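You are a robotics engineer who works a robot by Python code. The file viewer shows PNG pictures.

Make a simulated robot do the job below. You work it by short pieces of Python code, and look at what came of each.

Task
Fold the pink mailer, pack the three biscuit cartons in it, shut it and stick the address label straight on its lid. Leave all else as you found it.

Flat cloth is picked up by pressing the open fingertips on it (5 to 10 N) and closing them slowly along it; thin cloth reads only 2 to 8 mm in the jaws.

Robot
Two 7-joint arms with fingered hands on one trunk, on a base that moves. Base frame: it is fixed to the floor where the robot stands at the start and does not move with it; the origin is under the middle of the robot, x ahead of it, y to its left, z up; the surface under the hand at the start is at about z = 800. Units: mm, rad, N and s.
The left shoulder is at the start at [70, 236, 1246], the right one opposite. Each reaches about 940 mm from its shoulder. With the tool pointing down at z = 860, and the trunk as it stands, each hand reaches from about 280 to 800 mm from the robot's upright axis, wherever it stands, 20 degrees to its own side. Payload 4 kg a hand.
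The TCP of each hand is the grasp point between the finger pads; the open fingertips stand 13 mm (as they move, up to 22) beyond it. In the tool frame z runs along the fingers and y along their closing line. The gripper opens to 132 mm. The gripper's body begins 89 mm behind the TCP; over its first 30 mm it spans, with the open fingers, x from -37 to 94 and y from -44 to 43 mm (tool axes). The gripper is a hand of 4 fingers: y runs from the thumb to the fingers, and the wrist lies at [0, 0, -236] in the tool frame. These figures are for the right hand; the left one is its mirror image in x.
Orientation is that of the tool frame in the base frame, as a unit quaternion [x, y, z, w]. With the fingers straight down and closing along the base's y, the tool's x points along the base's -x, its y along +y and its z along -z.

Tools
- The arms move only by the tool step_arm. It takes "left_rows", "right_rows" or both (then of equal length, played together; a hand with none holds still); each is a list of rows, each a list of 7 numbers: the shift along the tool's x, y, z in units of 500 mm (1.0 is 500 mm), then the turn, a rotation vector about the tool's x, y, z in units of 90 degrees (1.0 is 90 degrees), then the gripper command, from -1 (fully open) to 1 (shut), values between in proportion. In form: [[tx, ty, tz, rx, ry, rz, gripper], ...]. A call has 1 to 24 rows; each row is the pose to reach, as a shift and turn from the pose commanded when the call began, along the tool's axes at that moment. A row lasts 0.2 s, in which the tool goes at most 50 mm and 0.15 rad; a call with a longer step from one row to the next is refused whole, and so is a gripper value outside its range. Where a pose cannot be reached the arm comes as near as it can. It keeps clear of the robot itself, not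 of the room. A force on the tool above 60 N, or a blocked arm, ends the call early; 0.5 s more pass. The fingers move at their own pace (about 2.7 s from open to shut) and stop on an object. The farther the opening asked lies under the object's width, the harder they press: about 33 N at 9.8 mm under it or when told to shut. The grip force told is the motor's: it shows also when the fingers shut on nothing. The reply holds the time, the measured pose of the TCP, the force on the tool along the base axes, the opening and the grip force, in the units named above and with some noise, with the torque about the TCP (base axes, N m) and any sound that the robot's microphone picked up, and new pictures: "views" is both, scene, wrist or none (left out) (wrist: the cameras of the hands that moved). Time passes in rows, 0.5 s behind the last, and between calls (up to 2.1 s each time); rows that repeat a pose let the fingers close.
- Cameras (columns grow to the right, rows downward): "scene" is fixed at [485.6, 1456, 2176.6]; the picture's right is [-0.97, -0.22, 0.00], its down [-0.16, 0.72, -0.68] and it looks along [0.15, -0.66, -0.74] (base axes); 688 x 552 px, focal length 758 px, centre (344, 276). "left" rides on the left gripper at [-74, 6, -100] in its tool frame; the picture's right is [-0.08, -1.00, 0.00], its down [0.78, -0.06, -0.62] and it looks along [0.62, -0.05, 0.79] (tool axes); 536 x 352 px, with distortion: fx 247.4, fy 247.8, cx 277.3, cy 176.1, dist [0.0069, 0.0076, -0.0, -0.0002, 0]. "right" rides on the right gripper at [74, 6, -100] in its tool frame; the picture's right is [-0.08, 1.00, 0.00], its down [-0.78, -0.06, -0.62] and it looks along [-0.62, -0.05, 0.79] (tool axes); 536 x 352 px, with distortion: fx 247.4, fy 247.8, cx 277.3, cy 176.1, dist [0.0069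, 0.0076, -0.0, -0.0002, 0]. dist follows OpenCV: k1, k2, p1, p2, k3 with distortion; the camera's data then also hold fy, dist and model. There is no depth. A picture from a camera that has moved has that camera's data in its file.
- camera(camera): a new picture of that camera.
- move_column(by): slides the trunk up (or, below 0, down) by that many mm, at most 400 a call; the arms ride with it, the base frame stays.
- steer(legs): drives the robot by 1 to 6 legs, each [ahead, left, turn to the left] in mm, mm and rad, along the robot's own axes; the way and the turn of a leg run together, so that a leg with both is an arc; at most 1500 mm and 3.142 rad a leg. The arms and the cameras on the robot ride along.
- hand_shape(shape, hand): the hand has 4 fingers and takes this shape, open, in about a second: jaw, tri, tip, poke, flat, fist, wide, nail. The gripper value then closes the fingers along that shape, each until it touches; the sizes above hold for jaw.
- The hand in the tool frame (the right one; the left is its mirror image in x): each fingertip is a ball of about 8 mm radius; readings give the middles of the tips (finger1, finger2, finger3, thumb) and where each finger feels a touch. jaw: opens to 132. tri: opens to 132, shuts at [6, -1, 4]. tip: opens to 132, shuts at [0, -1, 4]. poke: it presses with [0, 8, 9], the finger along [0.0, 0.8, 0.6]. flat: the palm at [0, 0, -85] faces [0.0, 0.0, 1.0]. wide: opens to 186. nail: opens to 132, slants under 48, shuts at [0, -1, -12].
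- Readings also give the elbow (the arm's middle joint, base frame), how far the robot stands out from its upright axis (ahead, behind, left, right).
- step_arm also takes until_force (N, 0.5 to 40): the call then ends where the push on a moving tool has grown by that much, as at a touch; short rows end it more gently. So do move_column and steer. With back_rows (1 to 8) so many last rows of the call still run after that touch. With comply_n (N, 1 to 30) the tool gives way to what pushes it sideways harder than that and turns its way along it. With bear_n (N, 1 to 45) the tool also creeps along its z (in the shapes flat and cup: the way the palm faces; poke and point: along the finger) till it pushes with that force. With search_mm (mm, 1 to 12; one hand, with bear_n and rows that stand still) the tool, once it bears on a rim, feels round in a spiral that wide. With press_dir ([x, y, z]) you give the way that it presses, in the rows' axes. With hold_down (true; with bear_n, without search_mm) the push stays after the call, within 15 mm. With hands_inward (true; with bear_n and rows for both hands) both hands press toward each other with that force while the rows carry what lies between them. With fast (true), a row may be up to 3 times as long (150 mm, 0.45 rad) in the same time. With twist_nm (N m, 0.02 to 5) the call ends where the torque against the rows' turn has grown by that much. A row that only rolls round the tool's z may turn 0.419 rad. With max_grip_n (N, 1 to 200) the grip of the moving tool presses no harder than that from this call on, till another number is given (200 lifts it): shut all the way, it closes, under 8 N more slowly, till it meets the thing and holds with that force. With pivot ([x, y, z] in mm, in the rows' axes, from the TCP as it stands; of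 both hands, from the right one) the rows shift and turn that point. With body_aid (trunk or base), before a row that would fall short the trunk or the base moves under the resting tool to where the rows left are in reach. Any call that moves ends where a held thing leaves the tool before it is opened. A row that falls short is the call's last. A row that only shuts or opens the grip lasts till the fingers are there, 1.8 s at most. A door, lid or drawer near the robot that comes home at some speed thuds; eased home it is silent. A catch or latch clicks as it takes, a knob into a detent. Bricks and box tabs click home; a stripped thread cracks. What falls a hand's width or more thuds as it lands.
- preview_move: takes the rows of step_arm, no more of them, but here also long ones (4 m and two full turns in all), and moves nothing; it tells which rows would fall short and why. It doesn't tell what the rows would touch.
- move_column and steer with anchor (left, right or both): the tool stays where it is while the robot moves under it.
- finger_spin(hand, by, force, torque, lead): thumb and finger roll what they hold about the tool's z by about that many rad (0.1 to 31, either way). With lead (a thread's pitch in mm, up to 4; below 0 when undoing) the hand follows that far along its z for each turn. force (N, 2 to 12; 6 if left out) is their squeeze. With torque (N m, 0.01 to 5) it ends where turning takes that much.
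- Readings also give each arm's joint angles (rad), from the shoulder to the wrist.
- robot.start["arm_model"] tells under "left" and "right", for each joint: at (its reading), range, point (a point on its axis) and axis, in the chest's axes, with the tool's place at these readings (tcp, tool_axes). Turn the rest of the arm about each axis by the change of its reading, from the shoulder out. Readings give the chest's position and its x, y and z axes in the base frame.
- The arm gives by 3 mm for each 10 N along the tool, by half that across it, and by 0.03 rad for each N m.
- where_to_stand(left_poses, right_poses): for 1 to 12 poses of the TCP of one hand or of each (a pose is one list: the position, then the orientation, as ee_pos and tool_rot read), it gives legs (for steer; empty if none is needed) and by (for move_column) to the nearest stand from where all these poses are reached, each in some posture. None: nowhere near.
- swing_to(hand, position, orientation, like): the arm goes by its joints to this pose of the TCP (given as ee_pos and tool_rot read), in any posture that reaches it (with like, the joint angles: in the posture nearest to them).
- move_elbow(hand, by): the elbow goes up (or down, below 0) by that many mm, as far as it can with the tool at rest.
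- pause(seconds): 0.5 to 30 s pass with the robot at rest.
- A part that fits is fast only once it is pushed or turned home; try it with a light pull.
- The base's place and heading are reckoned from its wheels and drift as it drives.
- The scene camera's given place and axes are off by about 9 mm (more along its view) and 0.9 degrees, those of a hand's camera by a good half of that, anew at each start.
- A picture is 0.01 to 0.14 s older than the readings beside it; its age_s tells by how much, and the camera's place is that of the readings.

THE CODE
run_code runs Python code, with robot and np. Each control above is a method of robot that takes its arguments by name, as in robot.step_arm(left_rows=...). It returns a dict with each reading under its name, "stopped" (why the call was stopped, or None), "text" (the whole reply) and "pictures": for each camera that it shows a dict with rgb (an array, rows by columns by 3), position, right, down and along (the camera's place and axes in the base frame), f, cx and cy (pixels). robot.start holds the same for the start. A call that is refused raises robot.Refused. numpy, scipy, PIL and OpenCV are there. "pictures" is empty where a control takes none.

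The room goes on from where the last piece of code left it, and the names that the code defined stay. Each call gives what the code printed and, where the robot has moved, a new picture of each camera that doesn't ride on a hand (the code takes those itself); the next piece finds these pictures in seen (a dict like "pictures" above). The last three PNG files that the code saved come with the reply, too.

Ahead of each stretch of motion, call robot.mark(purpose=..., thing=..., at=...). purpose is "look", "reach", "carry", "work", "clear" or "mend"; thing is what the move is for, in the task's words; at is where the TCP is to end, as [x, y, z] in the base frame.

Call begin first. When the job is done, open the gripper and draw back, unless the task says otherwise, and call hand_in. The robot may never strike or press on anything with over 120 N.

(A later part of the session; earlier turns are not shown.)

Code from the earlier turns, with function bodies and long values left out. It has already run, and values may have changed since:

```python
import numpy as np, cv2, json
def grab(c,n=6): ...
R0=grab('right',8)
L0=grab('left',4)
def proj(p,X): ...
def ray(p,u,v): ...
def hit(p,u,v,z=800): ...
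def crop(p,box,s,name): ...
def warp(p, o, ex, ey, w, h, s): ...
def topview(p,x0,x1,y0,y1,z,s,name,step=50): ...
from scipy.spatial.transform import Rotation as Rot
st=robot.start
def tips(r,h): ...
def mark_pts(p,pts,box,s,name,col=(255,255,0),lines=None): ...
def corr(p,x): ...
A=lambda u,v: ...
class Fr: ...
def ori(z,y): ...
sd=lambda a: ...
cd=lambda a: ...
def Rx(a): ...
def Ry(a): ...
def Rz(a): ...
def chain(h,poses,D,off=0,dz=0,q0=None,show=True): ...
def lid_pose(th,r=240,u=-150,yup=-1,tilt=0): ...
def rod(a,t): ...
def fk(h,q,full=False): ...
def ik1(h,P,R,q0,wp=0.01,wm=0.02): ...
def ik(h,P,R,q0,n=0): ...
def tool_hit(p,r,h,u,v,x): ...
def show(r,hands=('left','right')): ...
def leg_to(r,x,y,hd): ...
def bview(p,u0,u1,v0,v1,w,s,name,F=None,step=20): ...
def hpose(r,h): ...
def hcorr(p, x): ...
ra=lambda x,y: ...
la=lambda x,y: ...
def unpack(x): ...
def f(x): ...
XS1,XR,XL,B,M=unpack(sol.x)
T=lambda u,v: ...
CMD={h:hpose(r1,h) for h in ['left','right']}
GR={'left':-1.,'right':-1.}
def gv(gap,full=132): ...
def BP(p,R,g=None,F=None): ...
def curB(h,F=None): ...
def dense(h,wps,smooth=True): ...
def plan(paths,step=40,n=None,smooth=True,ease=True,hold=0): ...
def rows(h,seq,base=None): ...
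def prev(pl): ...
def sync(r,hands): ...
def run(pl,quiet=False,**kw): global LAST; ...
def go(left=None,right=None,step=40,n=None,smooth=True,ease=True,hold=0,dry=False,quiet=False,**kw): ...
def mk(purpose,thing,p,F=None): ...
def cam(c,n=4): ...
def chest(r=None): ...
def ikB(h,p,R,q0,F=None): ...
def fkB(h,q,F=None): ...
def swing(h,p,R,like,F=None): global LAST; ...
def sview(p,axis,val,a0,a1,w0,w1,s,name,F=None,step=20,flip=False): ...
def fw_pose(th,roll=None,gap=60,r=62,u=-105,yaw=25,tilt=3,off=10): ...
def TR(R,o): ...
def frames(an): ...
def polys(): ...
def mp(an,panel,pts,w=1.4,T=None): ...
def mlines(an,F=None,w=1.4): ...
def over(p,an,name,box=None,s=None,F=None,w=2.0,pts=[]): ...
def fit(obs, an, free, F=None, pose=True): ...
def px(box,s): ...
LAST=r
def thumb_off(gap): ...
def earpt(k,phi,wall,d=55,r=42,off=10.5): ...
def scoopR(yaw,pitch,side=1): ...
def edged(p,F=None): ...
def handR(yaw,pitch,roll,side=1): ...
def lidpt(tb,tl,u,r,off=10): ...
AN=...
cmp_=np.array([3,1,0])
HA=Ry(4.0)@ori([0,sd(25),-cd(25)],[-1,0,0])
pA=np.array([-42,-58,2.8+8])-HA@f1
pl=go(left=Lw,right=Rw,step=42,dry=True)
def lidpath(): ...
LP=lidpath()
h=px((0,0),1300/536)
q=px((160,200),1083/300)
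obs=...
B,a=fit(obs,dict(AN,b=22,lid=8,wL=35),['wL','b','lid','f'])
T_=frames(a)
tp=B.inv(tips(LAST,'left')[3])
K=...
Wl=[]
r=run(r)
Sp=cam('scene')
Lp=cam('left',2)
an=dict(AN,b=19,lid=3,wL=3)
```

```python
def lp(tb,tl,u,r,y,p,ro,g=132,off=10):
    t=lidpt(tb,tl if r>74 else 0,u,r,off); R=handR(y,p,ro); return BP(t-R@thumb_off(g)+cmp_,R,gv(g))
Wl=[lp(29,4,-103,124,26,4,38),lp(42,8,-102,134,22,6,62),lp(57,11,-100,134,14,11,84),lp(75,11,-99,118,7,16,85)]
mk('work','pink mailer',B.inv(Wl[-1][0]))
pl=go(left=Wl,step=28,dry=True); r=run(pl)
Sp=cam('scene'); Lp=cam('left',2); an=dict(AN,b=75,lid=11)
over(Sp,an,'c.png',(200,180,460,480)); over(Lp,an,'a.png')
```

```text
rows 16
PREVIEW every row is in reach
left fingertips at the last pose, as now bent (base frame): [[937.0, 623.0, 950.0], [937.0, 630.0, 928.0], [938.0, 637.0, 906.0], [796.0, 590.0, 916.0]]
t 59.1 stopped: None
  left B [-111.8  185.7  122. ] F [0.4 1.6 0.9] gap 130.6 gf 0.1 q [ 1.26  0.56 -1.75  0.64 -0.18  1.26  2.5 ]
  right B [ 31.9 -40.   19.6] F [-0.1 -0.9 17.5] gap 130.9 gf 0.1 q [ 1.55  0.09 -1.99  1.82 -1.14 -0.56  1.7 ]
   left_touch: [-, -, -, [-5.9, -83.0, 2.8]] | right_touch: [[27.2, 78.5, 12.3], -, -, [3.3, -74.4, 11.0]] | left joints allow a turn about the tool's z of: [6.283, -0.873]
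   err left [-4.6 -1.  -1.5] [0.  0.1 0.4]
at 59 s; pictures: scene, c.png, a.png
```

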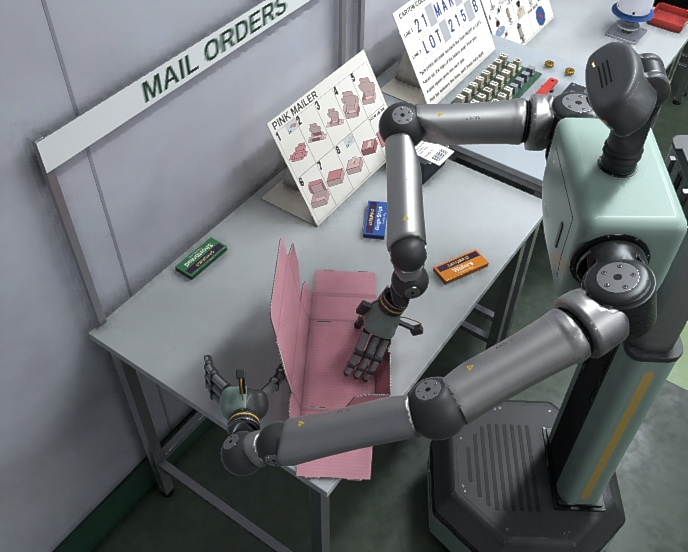

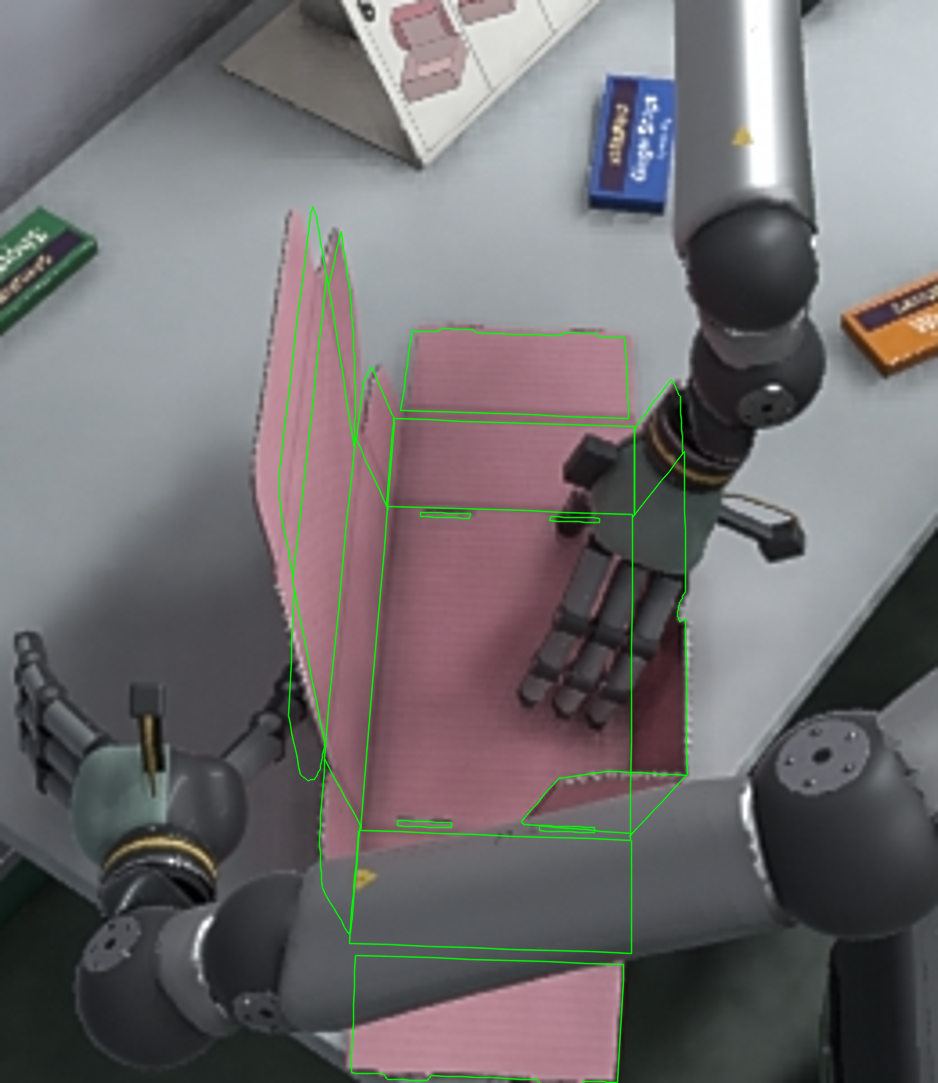

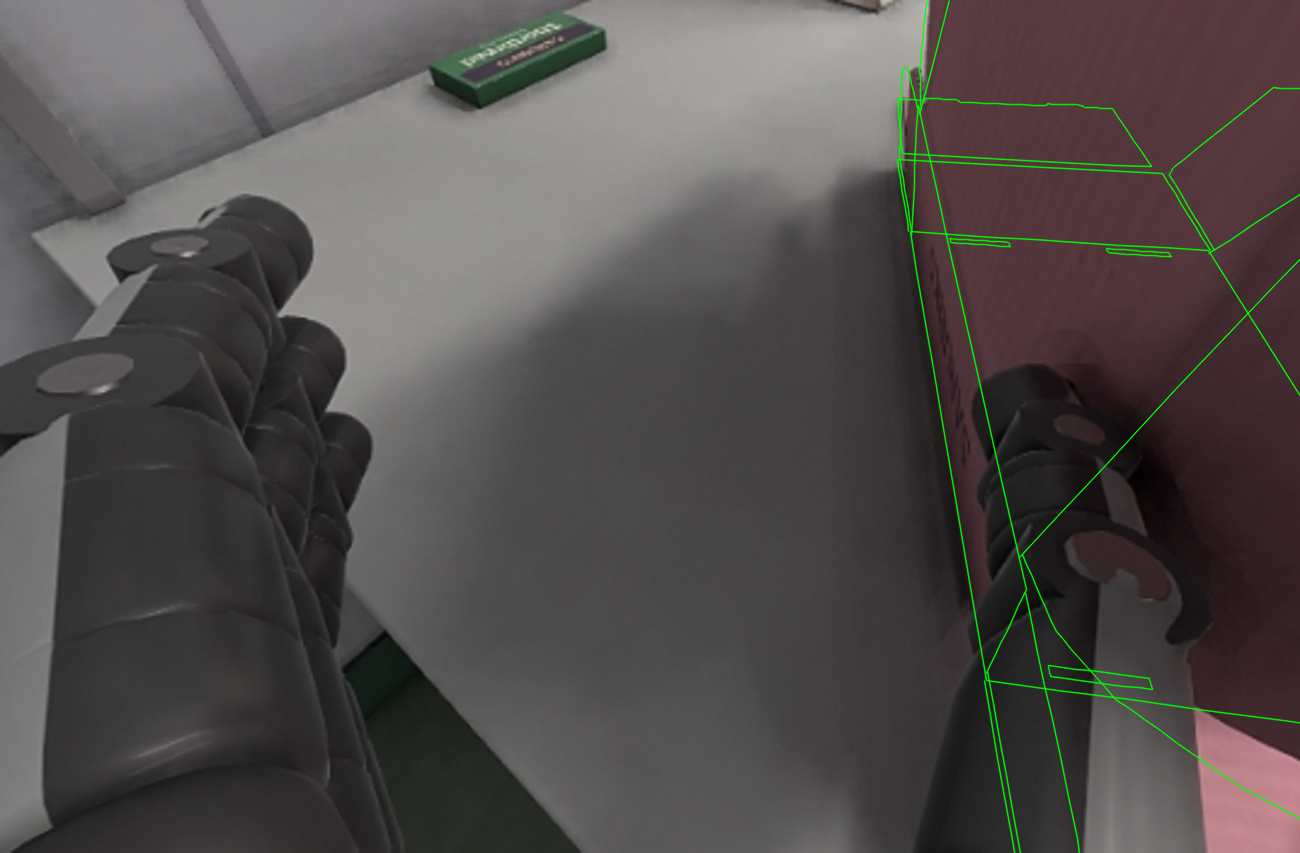

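```python
Wl=[lp(90,5,-97,88,3,19,85),lp(104,0,-96,66,0,20,84),lp(118,0,-96,62,0,20,82),lp(130,0,-96,62,0,20,80)]
mk('work','pink mailer',B.inv(Wl[-1][0]))
pl=go(left=Wl,step=20,dry=True); r=run(pl)
Sp=cam('scene'); Lp=cam('left',2); an=dict(AN,b=128,lid=-5)
over(Sp,an,'c.png',(240,180,500,480)); over(Lp,an,'a.png')
```

```text
rows 6
PREVIEW every row is in reach
left fingertips at the last pose, as now bent (base frame): [[877.0, 584.0, 900.0], [880.0, 592.0, 879.0], [882.0, 601.0, 858.0], [735.0, 575.0, 855.0]]
t 60.9 stopped: None
  left B [-95.7 123.1  69.9] F [-1.6  5.1  2.8] gap 130.5 gf 0.0 q [ 1.25  0.63 -1.88  0.84 -0.15  1.2   2.34]
  right B [ 30.9 -40.   20.3] F [-0.7 -0.8 17.7] gap 132.0 gf 0.0 q [ 1.55  0.09 -1.99  1.82 -1.14 -0.56  1.7 ]
   left_touch: [-, -, -, [6.3, -80.5, 12.0]] | right_touch: [[26.9, 78.0, 11.8], -, -, [2.8, -74.9, 11.1]] | left joints allow a turn about the tool's z of: [6.283, -1.396]
   err left [-3.4  0.8  0.9] [-0.   0.1  0.3]
at 61 s; pictures: scene, c.png, a.png
```

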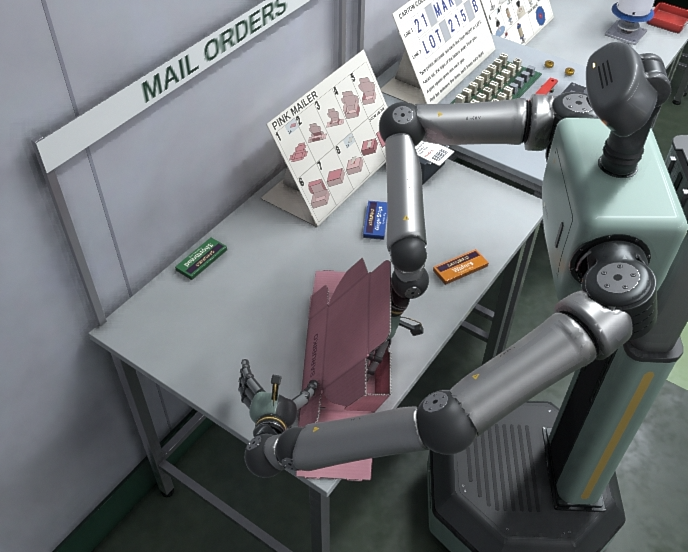

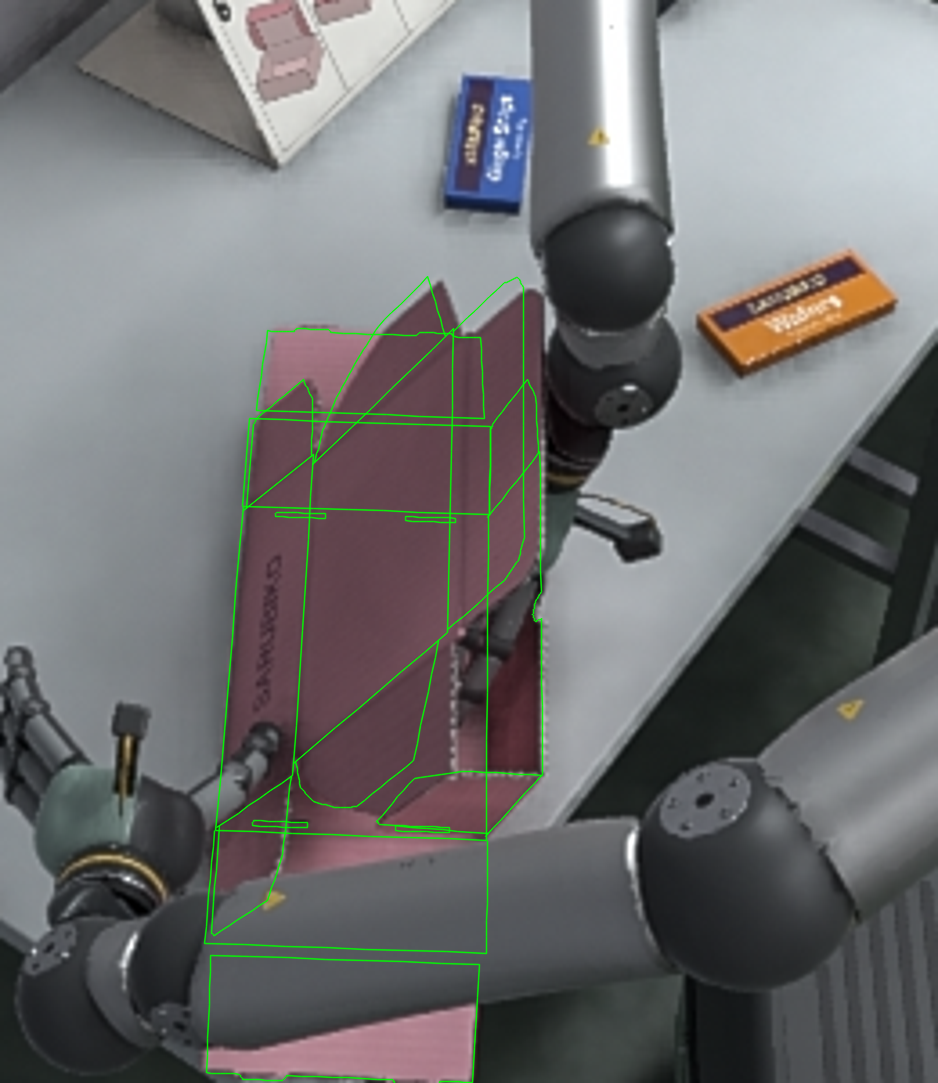

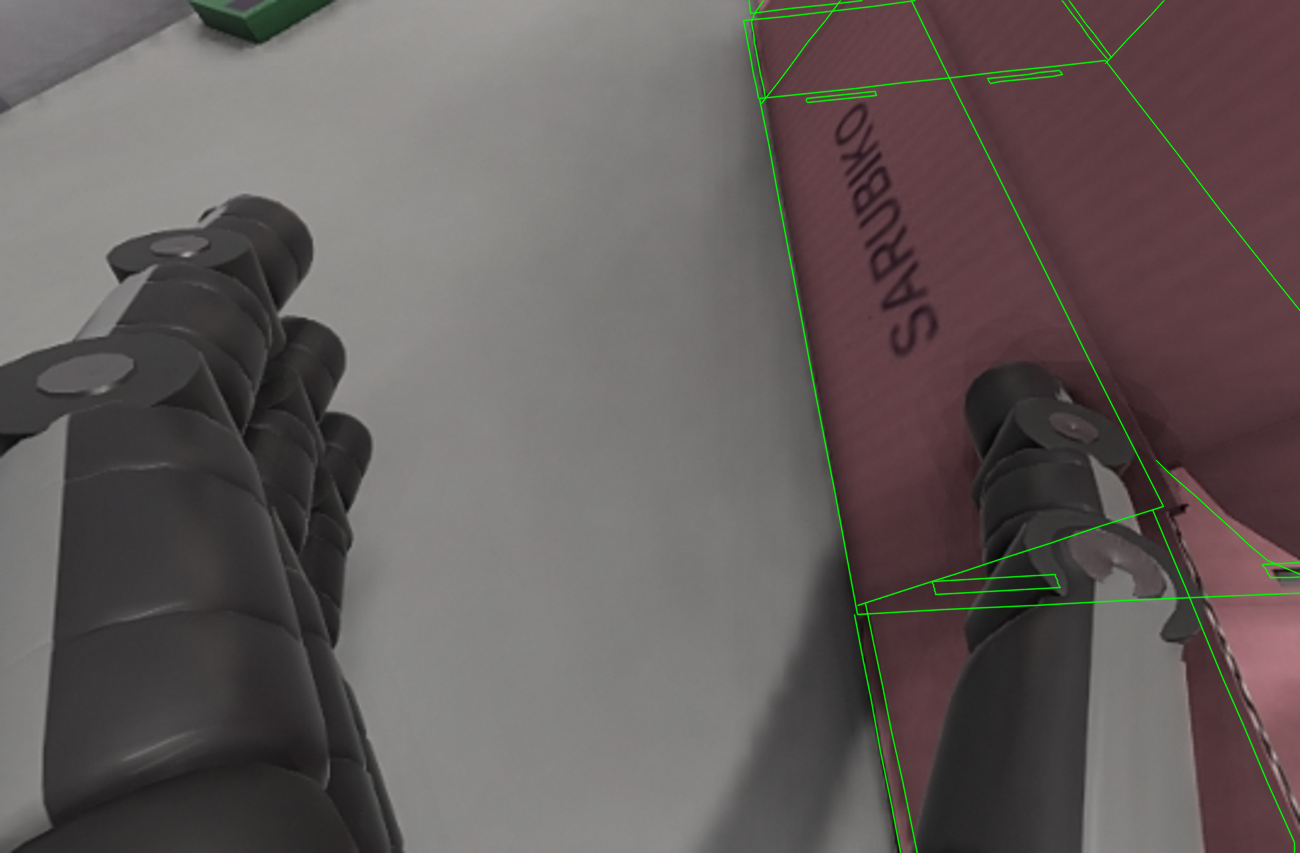

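```python
r=go(left=[lp(135.5,0,-96,62,0,20,80)],n=1,hold=1)
Rp=handR(0,10,88)
Wl=[lp(115,0,-100,63,0,19,82),lp(90,0,-108,64,0,17,84),lp(66,0,-125,64,0,14,86),BP(np.array([-170,135,46])-Rp@thumb_off(112),Rp,gv(112)),BP(np.array([-218,128,44])-Rp@thumb_off(96),Rp,gv(96))]
mk('reach','pink mailer',B.inv(Wl[-1][0]))
pl=go(left=Wl,step=26,dry=True); r=run(pl)
Sp=cam('scene'); Lp=cam('left',3); an=dict(AN,b=55,lid=-5)
over(Sp,an,'c.png',(200,180,460,480)); over(Lp,an,'a.png')
```

```text
t 61.8 stopped: None
  left B [-94.7 118.3  67.6] F [-0.8  7.5  2.9] gap 130.7 gf 0.0 q [ 1.25  0.64 -1.88  0.86 -0.16  1.19  2.33]
  right B [ 31.2 -40.1  19.8] F [-0.7 -0.6 18.7] gap 131.4 gf 0.1 q [ 1.55  0.1  -1.99  1.82 -1.14 -0.57  1.7 ]
   left_touch: [-, -, -, [6.4, -80.8, 12.1]] | right_touch: [[27.2, 78.3, 12.4], -, -, [3.6, -75.3, 9.7]] | left joints allow a turn about the tool's z of: [6.283, -1.571]
   err left [-2.5  0.9  1.9] [0.  0.1 0.3]
rows 9
PREVIEW left hand would fall short: row 3, 4, 5, 6, 7, 8, 9 (row 3: the arm is stretched; short by 14.0 mm and 0.017 rad; the last pose is in reach with the trunk moved by -300.0 mm; with body_aid the robot looks for a place from which the rows are in reach)
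left fingertips at the last pose, as now bent (base frame): [[918.0, 731.0, 871.0], [918.0, 735.0, 848.0], [918.0, 739.0, 826.0], [775.0, 709.0, 843.0]]
t 63.2 stopped: None
  left B [-108.1  160.2   73.5] F [ 0.6 -0.3  0. ] gap 130.4 gf 0.1 q [ 1.16  0.33 -1.85  0.2  -0.08  1.56  2.46]
  right B [ 30.6 -40.4  17.7] F [-1.  -1.7 16.8] gap 131.1 gf 0.0 q [ 1.55  0.09 -2.    1.82 -1.14 -0.57  1.7 ]
   left_touch: [-, -, -, [-0.3, -85.1, 3.7]] | left hand out of reach, approached as far as the arm can: row 3 (row 3: the arm is stretched; short by 14.0 mm and 0.017 rad) | right_touch: [[28.0, 79.1, 10.8], -, -, [2.9, -77.1, 9.7]] | left joints allow a turn about the tool's z of: [5.585, -0.524]
   err left [113.5 -25.2  26.8] [ 4.3  7.2 -0.6]
at 63 s; pictures: scene, c.png, a.png
```

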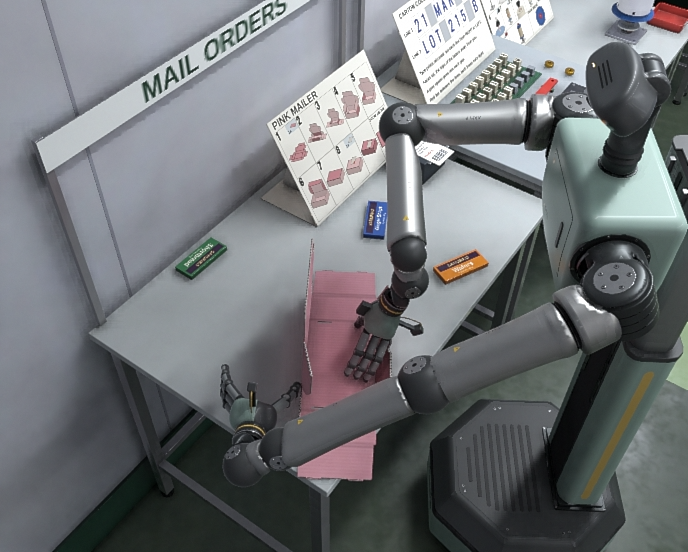

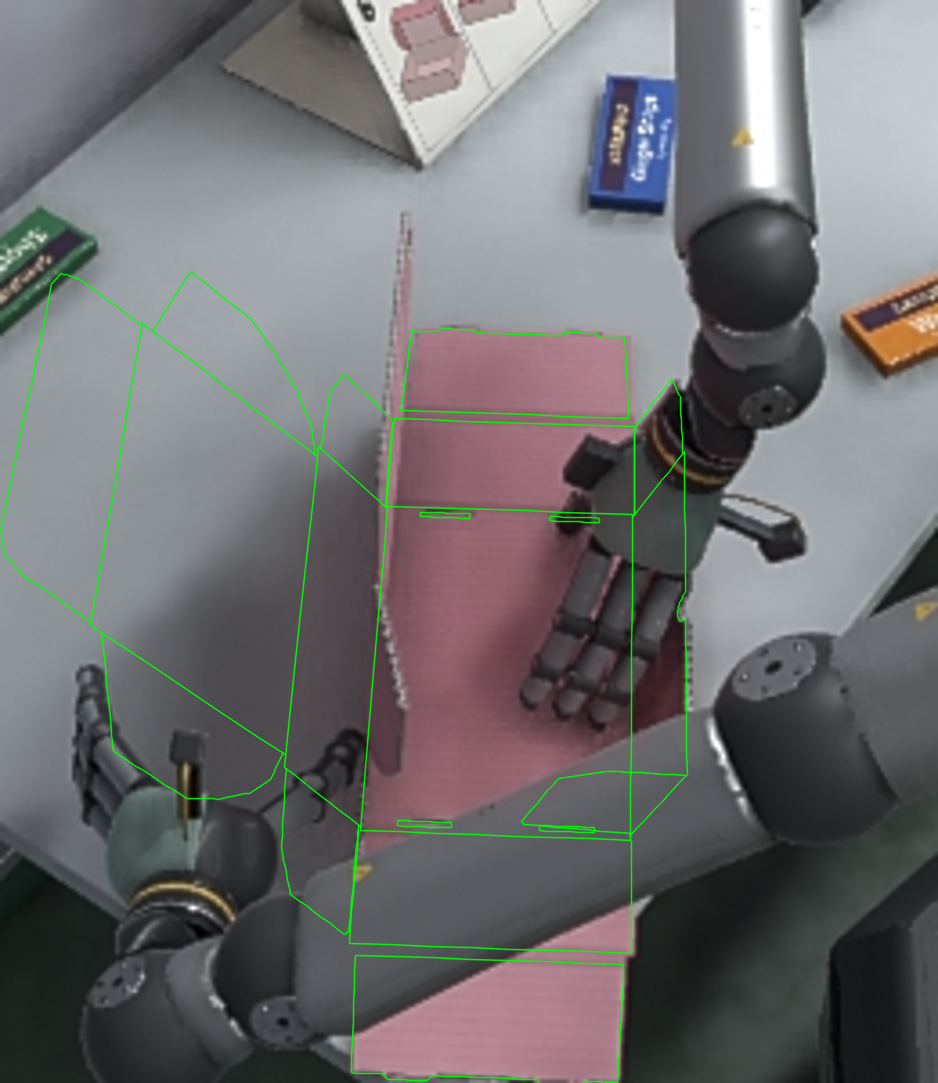

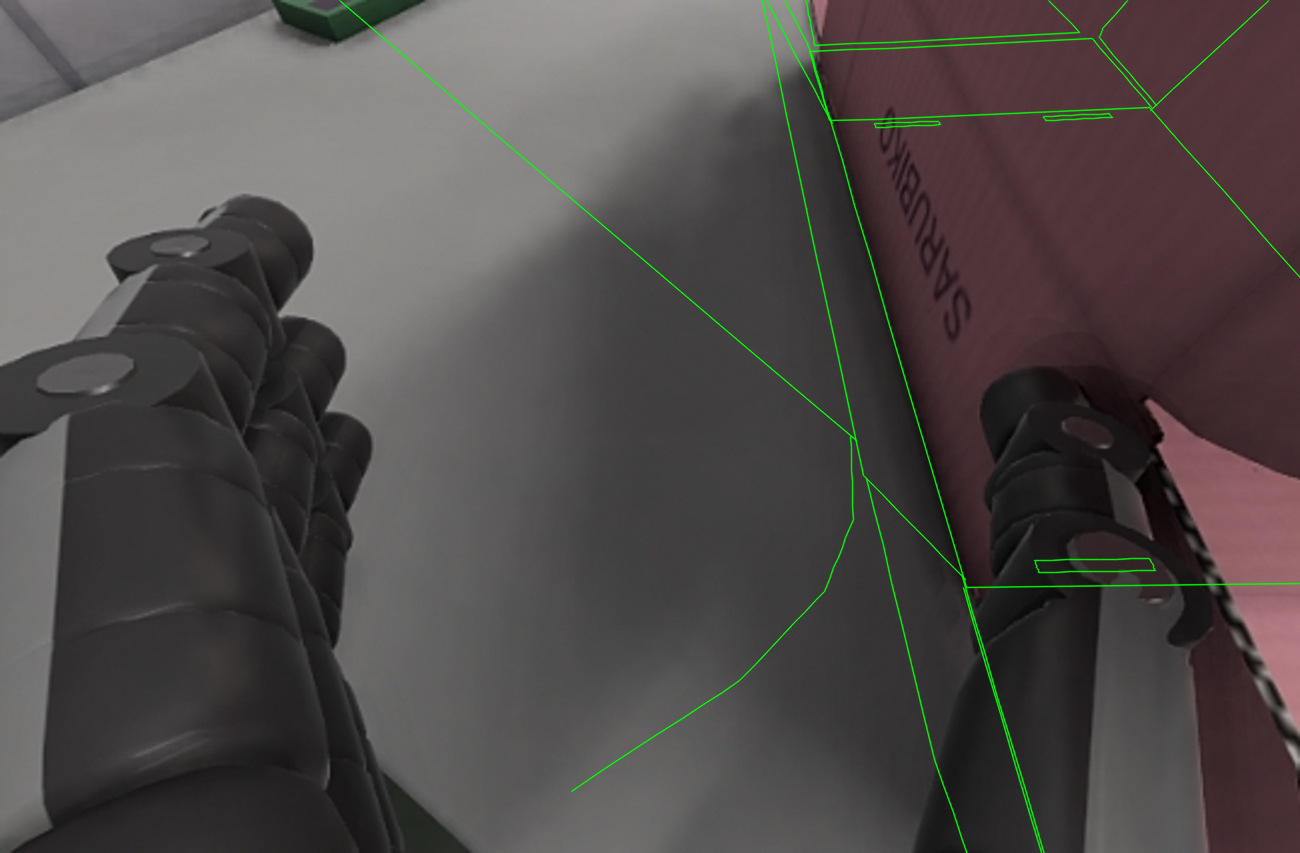

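```python
def go(left=None,right=None,step=40,n=None,smooth=True,ease=True,hold=0,dry=False,quiet=False,**kw):
    pl=plan({h:w for h,w in (('left',left),('right',right)) if w},step,n,smooth,ease,hold)
    if dry: print('rows',len(next(iter(pl.values())))); prev(pl); return pl
    return safe(pl,quiet=quiet,**kw)
def safe(pl,**kw):
    k={}
    for h,seq in pl.items():
        if len(seq)>24: seq=[seq[int(round(i))] for i in np.linspace(0,len(seq)-1,24)]
        k[h+'_rows']=rows(h,seq)
    t=robot.preview_move(**k)['text']
    if 'every row is in reach' not in t: raise RuntimeError(t)
    return run(pl,**kw)
def cmd_from_preview(h):
    t=robot.preview_move(**{h+'_rows':[[0,0,0,0,0,0,GR[h]]]})['text']; print(t); return t
cmd_from_preview('left'); print(tips(LAST,'left').round(1)); cmd_from_preview('right'); print(tips(LAST,'right').round(1),CMD['right'][0])
mk('reach','pink mailer',B.inv(np.array(LAST['left_ee_pos'])))
r=robot.move_column(by=-140,anchor='both'); LAST=r; show(r); print(r['chest position'])
cmd_from_preview('left'); print(tips(LAST,'left').round(1)); cmd_from_preview('right'); print(tips(LAST,'right').round(1))
```

```text
every row is in reach
left fingertips at the last pose, as now bent (base frame): [[913.0, 606.0, 903.0], [914.0, 613.0, 881.0], [915.0, 620.0, 859.0], [767.0, 591.0, 865.0]]
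[[913.7 606.4 901.6]
 [914.6 614.1 879.5]
 [916.2 620.7 857.6]
 [766.5 592.7 864.4]]
every row is in reach
right fingertips at the last pose, as now bent (base frame): [[636.0, 503.0, 803.0], [657.0, 506.0, 813.0], [678.0, 509.0, 823.0], [683.0, 359.0, 803.0]]
[[636.6 503.6 809.2]
 [657.3 507.3 818.8]
 [678.1 510.8 828. ]
 [684.9 359.8 808.5]] [668.27393362 433.52469523 811.85506333]
t 66.2 stopped: None
  left B [-108.9  160.3   76.9] F [-0.1  1.2  0.6] gap 129.9 gf 0.1 q [ 1.47  0.69 -1.82  0.9  -0.34  1.27  2.45]
  right B [ 30.8 -40.4  17.4] F [-0.6  0.9 15.7] gap 131.8 gf 0.1 q [ 1.79  0.14 -1.79  1.98 -1.36 -0.32  1.84]
   left_touch: [-, -, -, [-0.2, -84.6, 2.9]] | right_touch: [[26.1, 80.2, 10.8], -, -, [3.4, -76.5, 9.8]]
[190.4, 313.3, 1107.5]
every row is in reach
left fingertips at the last pose, as now bent (base frame): [[913.0, 606.0, 903.0], [914.0, 613.0, 881.0], [915.0, 620.0, 859.0], [766.0, 592.0, 865.0]]
[[913.7 607.1 905. ]
 [914.5 614.7 882.9]
 [916.1 621.4 861. ]
 [766.8 593.5 868.3]]
every row is in reach
right fingertips at the last pose, as now bent (base frame): [[636.0, 504.0, 803.0], [657.0, 506.0, 813.0], [677.0, 509.0, 822.0], [683.0, 358.0, 804.0]]
[[636.6 505.  809.1]
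 [657.5 507.1 818.3]
 [678.2 510.6 827.7]
 [684.2 361.4 808.5]]
at 66 s; pictures: scene
```

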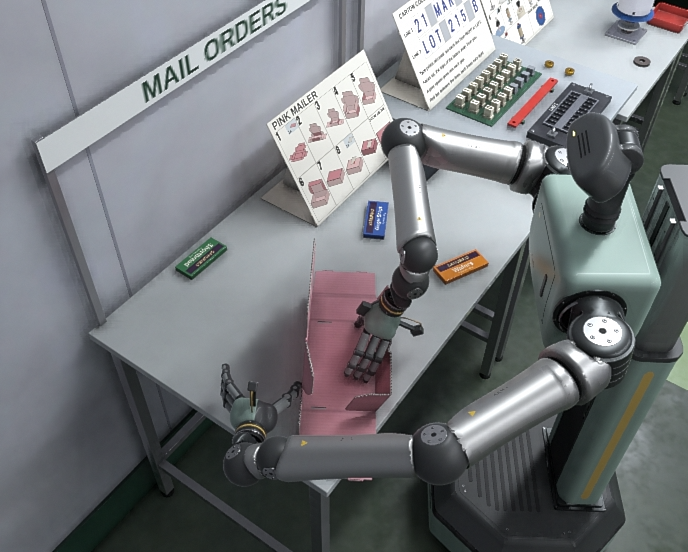

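```python
import re
def ptips(h,row):
    t=robot.preview_move(**{h+'_rows':[list(row)+[GR[h]]]})['text']
    return np.array(json.loads(re.search(h+r' fingertips at the last pose[^:]*: (\[\[.*?\]\])',t).group(1)))
def resync(h):
    T0=ptips(h,[0]*6); cols=[]
    for i in range(3):
        row=[0.]*6; row[i]=3.0; cols.append((ptips(h,row)-T0).mean(0)/1500)
    R=Rot.from_matrix(np.array(cols).T).as_matrix()
    T1=ptips(h,[0,0,0,0,0,1.0]); T2=ptips(h,[0,0,0,0,0,-1.0]); T3=ptips(h,[0,0,0,1.0,0,0]); T4=ptips(h,[0,0,0,-1.0,0,0])
    a=R.T@((T1+T2)/2).mean(0); b=R.T@((T3+T4)/2).mean(0); t0=R.T@T0.mean(0)
    # half-turn pairs cancel the tips' offsets: x,y from the z pair, z from the x pair
    p=R@np.array([a[0],a[1],b[2]]); CMD[h]=(p,R); return p,R
def sync(r,hands):
    for h in hands: resync(h)
old=CMD['right']
for h in ['left','right']:
    p,R=resync(h); m=hpose(LAST,h); print(h,B.inv(p).round(1),B.inv(m[0]).round(1),np.degrees(Rot.from_matrix(m[1]@R.T).as_rotvec()).round(2))
print(B.inv(old[0]))
Wl=[lp(78,0,-114,64,0,16,85),lp(62,0,-128,64,0,14,86),BP(np.array([-172,135,46])-Rp@thumb_off(112),Rp,gv(112)),BP(np.array([-216,122,44])-Rp@thumb_off(90),Rp,gv(90))]
pl=go(left=Wl,step=26,dry=True)
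```

```text
left [-107.7  159.2   74.5] [-108.9  160.3   76.9] [ 0.13  0.   -0.1 ]
right [ 32.7 -41.2  11.9] [ 30.8 -40.4  17.4] [ 0.12 -0.15  0.23]
[ 31.54207695 -41.06713765  11.85506333]
rows 7
PREVIEW left hand would fall short: row 3, 4, 5, 6, 7 (row 3: the arm is stretched; short by 12.0 mm and 0.017 rad; the last pose is in reach with the trunk moved by -100.0 mm; with body_aid the robot looks for a place from which the rows are in reach)
left fingertips at the last pose, as now bent (base frame): [[911.0, 723.0, 871.0], [911.0, 728.0, 848.0], [911.0, 732.0, 825.0], [763.0, 704.0, 843.0]]
at 66 s; pictures: scene
```

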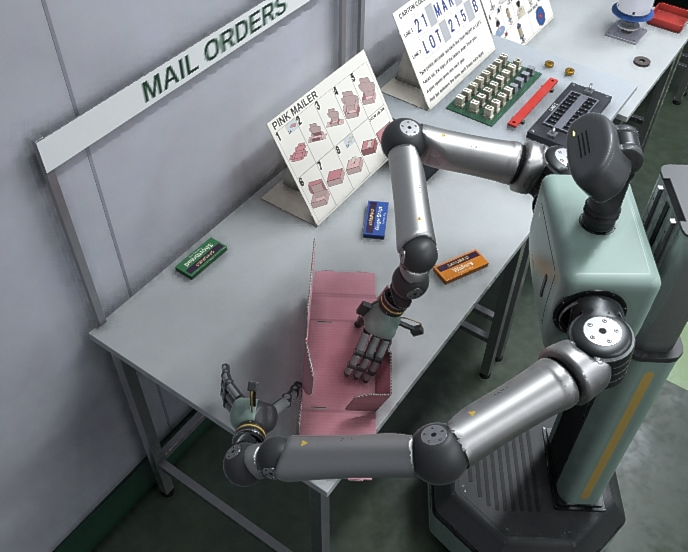

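```python
def tp_(t,y,p,ro,g): R=handR(y,p,ro); return BP(np.array(t,float)-R@thumb_off(g),R,gv(g))
Wl=[tp_([-120,101,62],4,16,85,116),tp_([-148,121,54],12,14,86,96),tp_([-186,127,47],18,12,88,78),tp_([-216,112,44],16,10,88,66)]
pl=go(left=Wl,step=22,dry=True)
mk('reach','pink mailer',B.inv(Wl[-1][0])); r=safe(pl)
Sp=cam('scene'); Lp=cam('left',3); an=dict(AN,b=60,lid=-3,wL=20)
over(Sp,an,'c.png',(200,180,460,480)); over(Lp,an,'a.png')
```

```text
rows 8
PREVIEW every row is in reach
left fingertips at the last pose, as now bent (base frame): [[881.0, 751.0, 870.0], [880.0, 755.0, 848.0], [879.0, 759.0, 825.0], [744.0, 691.0, 843.0]]
t 69.1 stopped: None
  left B [-230.8  150.6   46. ] F [-0.5 -0.8 -0.5] gap 64.3 gf 0.0 q [ 1.21  0.92 -1.52  0.93 -0.32  1.22  2.48]
  right B [ 32.  -41.2  17.6] F [-1.3  0.1 13.8] gap 130.8 gf 0.1 q [ 1.79  0.14 -1.79  1.97 -1.36 -0.32  1.83]
   right_touch: [[27.5, 80.5, 11.8], -, -, [2.8, -77.0, 9.4]] | left joints allow a turn about the tool's z of: [6.283, -1.396]
   err left [ 0.4 -1.2 -0.2] [-0.2 -0.2  0. ]
at 69 s; pictures: scene, c.png, a.png
```

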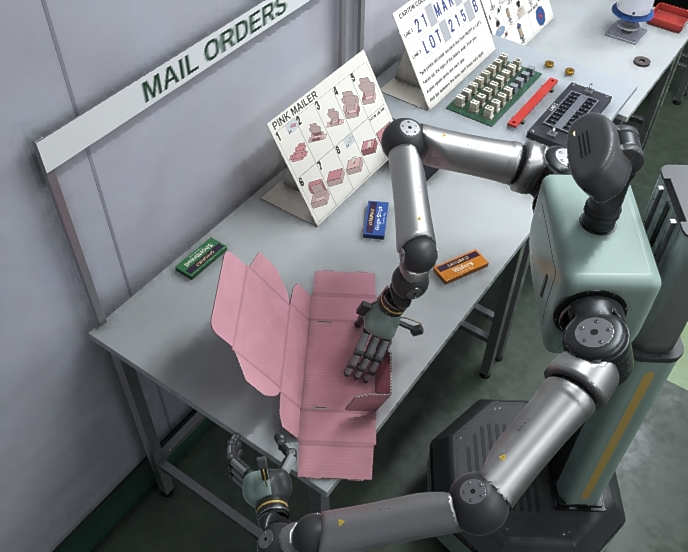

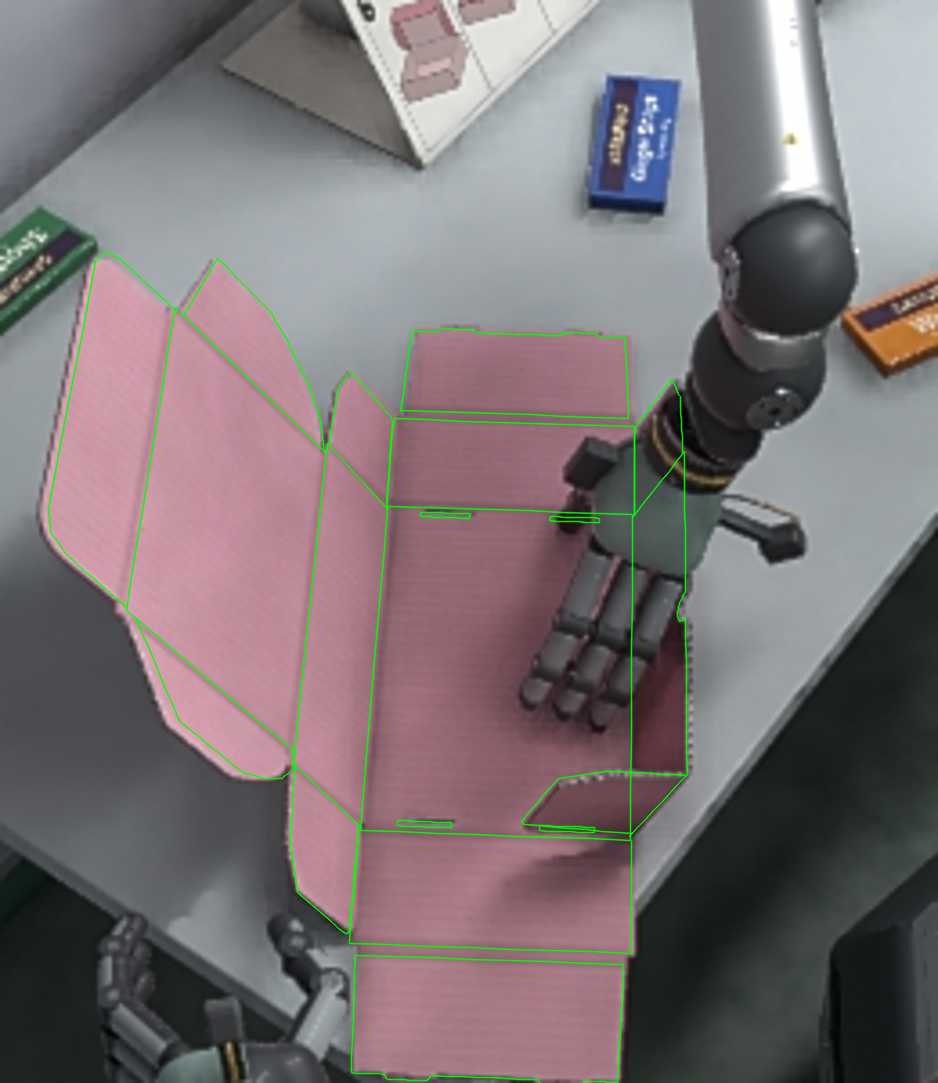

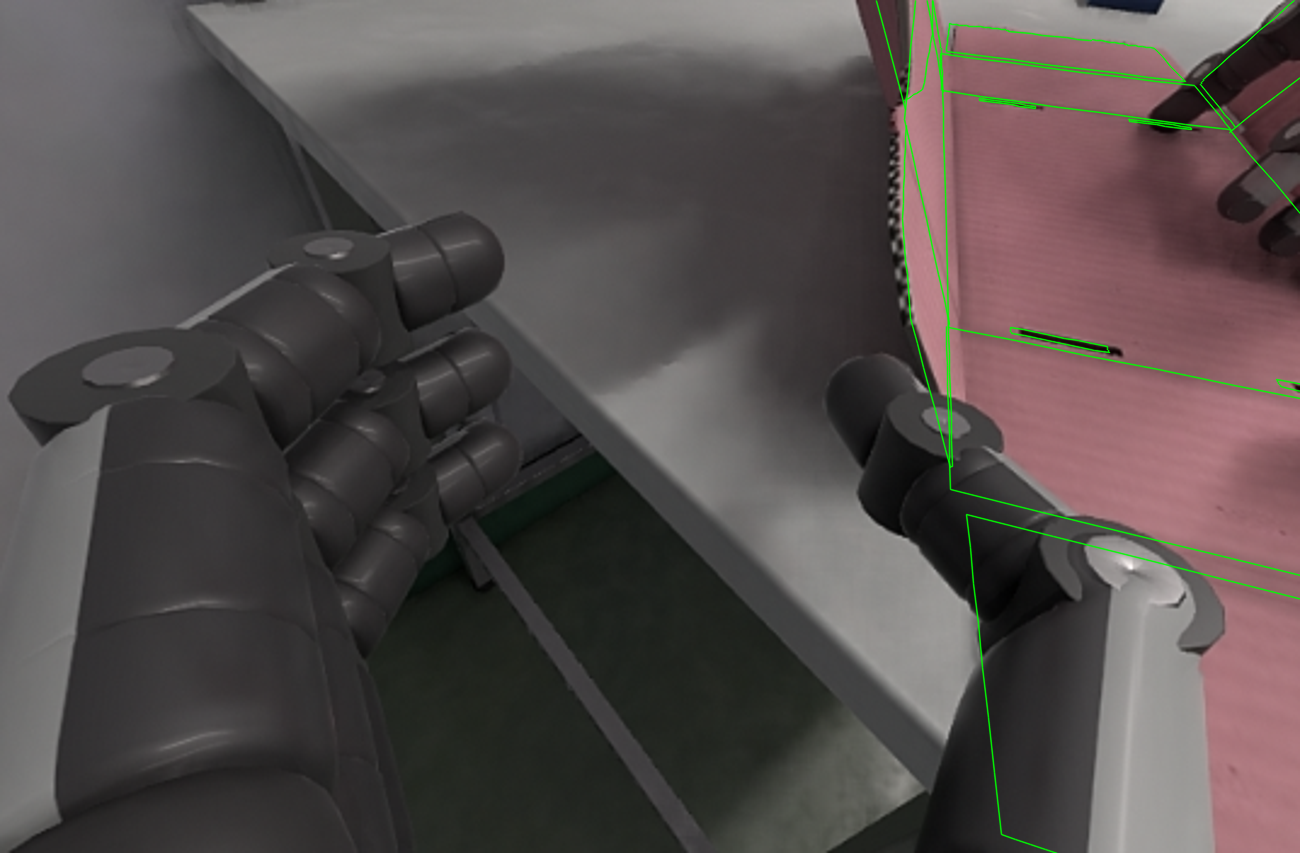

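```python
def thit(p,u,v,x,h='left'):
    # ray of a corrected hand picture, in the tool frame
    pos=np.array([-74,6,-100.]) if h=='left' else np.array([74,6,-100.])
    p0=(L0 if h=='left' else R0); R=Rot.from_quat(st[h+'_tool_rot']).as_matrix(); pc=hcorr(p0,XL if h=='left' else XR)
    o=R.T@(pc['position']-np.array(st[h+'_ee_pos'])); d=R.T@ray(pc,u,v); return (o+d*(x-o[0])/d[0]).round(1)
h=px((0,0),1300/536)
for g,pts in {60:dict(ftip=(478,262),fdip=(340,246),fpip=(138,364),ttip=(868,397),tdip=(934,420),tpip=(1130,565)),
              99:dict(ftip=(362,252),fdip=(237,247),fpip=(62,379),ttip=(952,405),tdip=(1026,428),tpip=(1172,588)),
              131:dict(ftip=(262,245),fdip=(180,245),fpip=(85,373),ttip=(1032,412),tdip=(1084,430),tpip=(1118,563))}.items():
    print(g,{k:thit(None,*h(*uv),dict(ftip=-23,fdip=-32,fpip=-33,ttip=0,tdip=-10,tpip=-11)[k])[1:].tolist() for k,uv in pts.items()})
```

```text
60 {'ftip': [37.0, 8.1], 'fdip': [51.5, -10.2], 'fpip': [56.2, -45.2], 'ttip': [-42.2, 6.3], 'tdip': [-45.6, -14.4], 'tpip': [-60.7, -45.9]}
99 {'ftip': [57.8, 8.6], 'fdip': [64.4, -13.4], 'fpip': [60.8, -48.5], 'ttip': [-60.0, 5.3], 'tdip': [-61.8, -15.0], 'tpip': [-64.0, -49.3]}
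131 {'ftip': [75.0, 8.2], 'fdip': [71.5, -14.2], 'fpip': [59.6, -47.3], 'ttip': [-77.1, 4.6], 'tdip': [-72.5, -14.6], 'tpip': [-59.2, -45.6]}
at 69 s; pictures: none, as the robot has not moved
```

```python
GG=[0,30,60,99,131,186]
JT=dict(ftip=[(8,5),(23,5),(38,5),(57.5,5),(73.5,5),(101,-13)],fdip=[(26,-6),(39,-9),(51,-12),(64,-15),(71,-16),(88,-29)],fpip=[(44,-37),(51,-43),(56,-47),(61,-50),(59,-49),(64,-55)],
        ttip=[(-10,4),(-24.5,4),(-39.5,4),(-59,4),(-75.5,4),(-103,-14)],tdip=[(-18,-15),(-31,-15),(-44,-16),(-61,-17),(-72,-16),(-90,-30)],tpip=[(-43,-38),(-52,-43),(-59,-47),(-63,-50),(-59,-47),(-65,-55)])
def jt(k,g): a=np.array(JT[k],float); return np.array([np.interp(g,GG,a[:,0]),np.interp(g,GG,a[:,1])])
def spheres(h,g):
    S=[]; m=1 if h=='right' else -1
    for nm,x,k,by in [('f1',23*m,'f',28),('f2',0,'f',28),('f3',-23*m,'f',28),('th',0,'t',-30)]:
        t,d,p,b=jt(k+'tip',g),jt(k+'dip',g),jt(k+'pip',g),np.array([by,-92.]); rt=8.3 if k=='f' else 9.2
        for lab,q,rr in [('tip',t,rt),('dist',(t+d)/2,rt),('dip',d,9.3),('mid',(2*d+p)/3,9.3),('mid',(d+2*p)/3,9.5),('pip',p,10.5),('prox',(2*p+b)/3,10.5),('prox',(p+2*b)/3,10.5)]:
            S.append((nm+lab,[x,q[0],q[1]],rr))
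    for x in (-22,0,22):
        for y in (-27,0,27):
            for z in (-105,-125): S.append(('palm',[x,y,z],18))
    S+=[('neck',[0,0,-160],38),('wrist',[0,0,-225],52),('cam',[m*80,6,-107],19),('brk',[m*55,6,-118],9),('box',[-m*50,0,-125],14)]
    return [s[0] for s in S],np.array([s[1] for s in S],float),np.array([s[2] for s in S])
PL={k:np.array(v[0],np.float32) for k,v in polys().items()}
def clear(h,p,R,g,an,top=4,skip=(),table=True):
    nm,C,rad=spheres(h,g); X=np.asarray(p)+C@R.T; T=frames(an); out=[]
    for k,poly in PL.items():
        if k in skip: continue
        Q=(X-T[k][:3,3])@T[k][:3,:3]
        e=np.array([max(0,-cv2.pointPolygonTest(poly,(float(a),float(b)),True)) for a,b in Q[:,:2]])
        d=np.hypot(e,np.maximum(0,np.abs(Q[:,2]-1.4)-1.4))-rad; i=d.argmin(); out.append((round(float(d[i]),1),k,nm[i]))
    if table: d=X[:,2]-rad; i=d.argmin(); out.append((round(float(d[i]),1),'table',nm[i]))
    return sorted(out)[:top]
def touch(h,R,g,an,panel,uv,digit,pen=0.5,side=-1,only=None):
    # pose with that digit's tip over the panel's point uv, on its outer (side=-1) face, just touching
    nm,C,rad=spheres(h,g); T=frames(an)[panel]; n=T[:3,2]*side
    p=mp(an,panel,[(uv[0],uv[1],1.4)])[0]+n*40-R@C[nm.index(digit+'tip')]
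    X=p+C@R.T; Q=(X-T[:3,3])@T[:3,:3]
    e=np.array([max(0,-cv2.pointPolygonTest(PL[panel],(float(a),float(b)),True)) for a,b in Q[:,:2]])
    ok=(e<rad)&np.array([s.startswith(only or digit[0]) for s in nm])
    gap=(Q[:,2]-1.4)*side-1.4-np.sqrt(np.maximum(rad**2-e**2,0))
    return p-n*(gap[ok].min()+pen)
AN.update(b=58,lid=-3,wL=18)
Re=handR(4,12,88); g=60; EP=[]
for phi in [0,15,30,45,60,75,90,105,120,135,147,155]:
    wall=58+16*cd(phi)*min(1,phi/45) if phi<90 else 58+11*cd(phi); an=dict(AN,b=wall,ebL=phi)
    p=touch('left',Re,g,an,'ebL',(-119.8-52,79.2+38),'f2',pen=0.5 if phi else -5); p[2]=max(p[2],38); EP.append(p)
    print(phi,round(wall),p.round(),clear('left',p,Re,g,an))
```

```text
0 58 [-174.   84.   38.] [(-3.1, 'ebL', 'f1tip'), (1.1, 'table', 'box'), (16.6, 'iL', 'palm'), (23.8, 'oL', 'thtip')]
15 63 [-178.   64.   38.] [(-3.1, 'ebL', 'f1tip'), (1.1, 'table', 'box'), (16.8, 'iL', 'palm'), (17.8, 'oL', 'f3tip')]
30 67 [-177.   47.   40.] [(-0.5, 'ebL', 'f1tip'), (2.8, 'table', 'box'), (7.5, 'oL', 'f3tip'), (18.7, 'iL', 'palm')]
45 69 [-172.   32.   45.] [(-0.5, 'ebL', 'f1tip'), (8.2, 'table', 'box'), (11.7, 'oL', 'f3tip'), (18.0, 'iL', 'box')]
60 66 [-164.   24.   50.] [(-0.5, 'ebL', 'f1tip'), (12.4, 'efL', 'thtip'), (13.6, 'table', 'box'), (17.2, 'oL', 'f3tip')]
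75 62 [-152.   18.   56.] [(-0.5, 'ebL', 'f1tip'), (-0.1, 'efL', 'thtip'), (17.4, 'iL', 'box'), (19.3, 'table', 'box')]
90 58 [-136.   17.   61.] [(-6.1, 'efL', 'thdist'), (-0.5, 'ebL', 'f1tip'), (21.2, 'iL', 'box'), (24.0, 'table', 'box')]
105 55 [-119.   19.   63.] [(-6.9, 'efL', 'thdip'), (-0.5, 'ebL', 'f1tip'), (22.9, 'iL', 'box'), (25.7, 'table', 'box')]
120 52 [-107.   24.   62.] [(-6.4, 'efL', 'thmid'), (-0.5, 'ebL', 'f3tip'), (20.1, 'b', 'f3dip'), (22.7, 'iL', 'box')]
135 50 [-97.  28.  61.] [(-7.2, 'efL', 'thpip'), (-0.5, 'ebL', 'f3tip'), (16.3, 'b', 'f3dip'), (21.5, 'iL', 'box')]
147 49 [-89.  33.  59.] [(-8.3, 'efL', 'thpip'), (-0.5, 'ebL', 'f3tip'), (12.4, 'b', 'f3dip'), (19.4, 'iL', 'box')]
155 48 [-84.  36.  57.] [(-2.9, 'efL', 'thpip'), (-0.5, 'ebL', 'f3tip'), (8.9, 'b', 'f3dip'), (17.2, 'iL', 'box')]
at 69 s; pictures: none, as the robot has not moved
```

```python
Re=handR(4,17,88); g=24; EP=[]
for phi in [15,30,45,60,75,90,105,120,135,147,156]:
    wall=58+22*cd(phi)*min(1,phi/40) if phi<90 else 58+8*cd(phi); an=dict(AN,b=wall,ebL=phi)
    p=touch('left',Re,g,an,'ebL',(-119.8-52,79.2+38),'f2'); p[2]=max(p[2],41); EP.append(p)
    print(phi,round(wall),p.round(),clear('left',p,Re,g,an,3))
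pre=[np.array([-222,122,44.]),np.array([-205,108,42.]),np.array([-180,104,41.])]
for p,gg in zip(pre,(44,32,26)): print(p,clear('left',p,Re,gg,AN,3))
Wl=[BP(pre[0],handR(10,13,88),gv(44)),BP(pre[1],Re,gv(32)),BP(pre[2],Re,gv(24))]+[BP(p,Re) for p in EP]
mk('work','pink mailer',EP[-1])
pl=go(left=Wl,step=20,dry=True)
```

```text
15 66 [-179.   80.   41.] [(-3.0, 'ebL', 'f1tip'), (9.9, 'table', 'f3tip'), (17.2, 'oL', 'f3tip')]
30 72 [-178.   61.   41.] [(-0.5, 'ebL', 'f1tip'), (7.6, 'oL', 'f3tip'), (10.3, 'table', 'f3tip')]
45 74 [-173.   47.   45.] [(-0.5, 'ebL', 'f1tip'), (11.4, 'oL', 'f3tip'), (14.2, 'table', 'f3tip')]
60 69 [-166.   39.   50.] [(-0.5, 'ebL', 'f1tip'), (16.5, 'oL', 'f3tip'), (19.3, 'table', 'f3tip')]
75 64 [-155.   35.   56.] [(-0.5, 'ebL', 'f1tip'), (22.5, 'oL', 'f3tip'), (25.3, 'table', 'f3tip')]
90 58 [-139.   35.   62.] [(-0.5, 'ebL', 'f1tip'), (24.8, 'efL', 'thmid'), (28.1, 'oL', 'f3tip')]
105 56 [-122.   36.   64.] [(-0.5, 'ebL', 'f1tip'), (15.1, 'efL', 'thmid'), (25.6, 'b', 'f3dip')]
120 54 [-106.   41.   62.] [(-0.5, 'ebL', 'f3tip'), (8.4, 'efL', 'thpip'), (16.4, 'b', 'f3dip')]
135 52 [-97.  45.  61.] [(-0.5, 'ebL', 'f3tip'), (10.1, 'efL', 'thpip'), (12.5, 'b', 'f3mid')]
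147 51 [-90.  48.  59.] [(-0.5, 'ebL', 'f3dip'), (9.2, 'b', 'f3mid'), (13.5, 'efL', 'thpip')]
156 51 [-85.  50.  58.] [(-0.5, 'ebL', 'f3dip'), (7.3, 'b', 'f3mid'), (16.4, 'efL', 'thpip')]
[-222.  122.   44.] [(13.3, 'table', 'f3tip'), (15.0, 'ebL', 'thtip'), (32.7, 'iL', 'thtip')]
[-205.  108.   42.] [(7.6, 'ebL', 'thtip'), (11.1, 'table', 'f3tip'), (28.2, 'oL', 'thtip')]
[-180.  104.   41.] [(0.6, 'ebL', 'f1tip'), (10.0, 'table', 'f3tip'), (26.3, 'wL', 'f1tip')]
rows 15
PREVIEW every row is in reach
left fingertips at the last pose, as now bent (base frame): [[778.0, 563.0, 880.0], [778.0, 570.0, 858.0], [776.0, 576.0, 836.0], [697.0, 551.0, 856.0]]
at 69 s; pictures: scene
```

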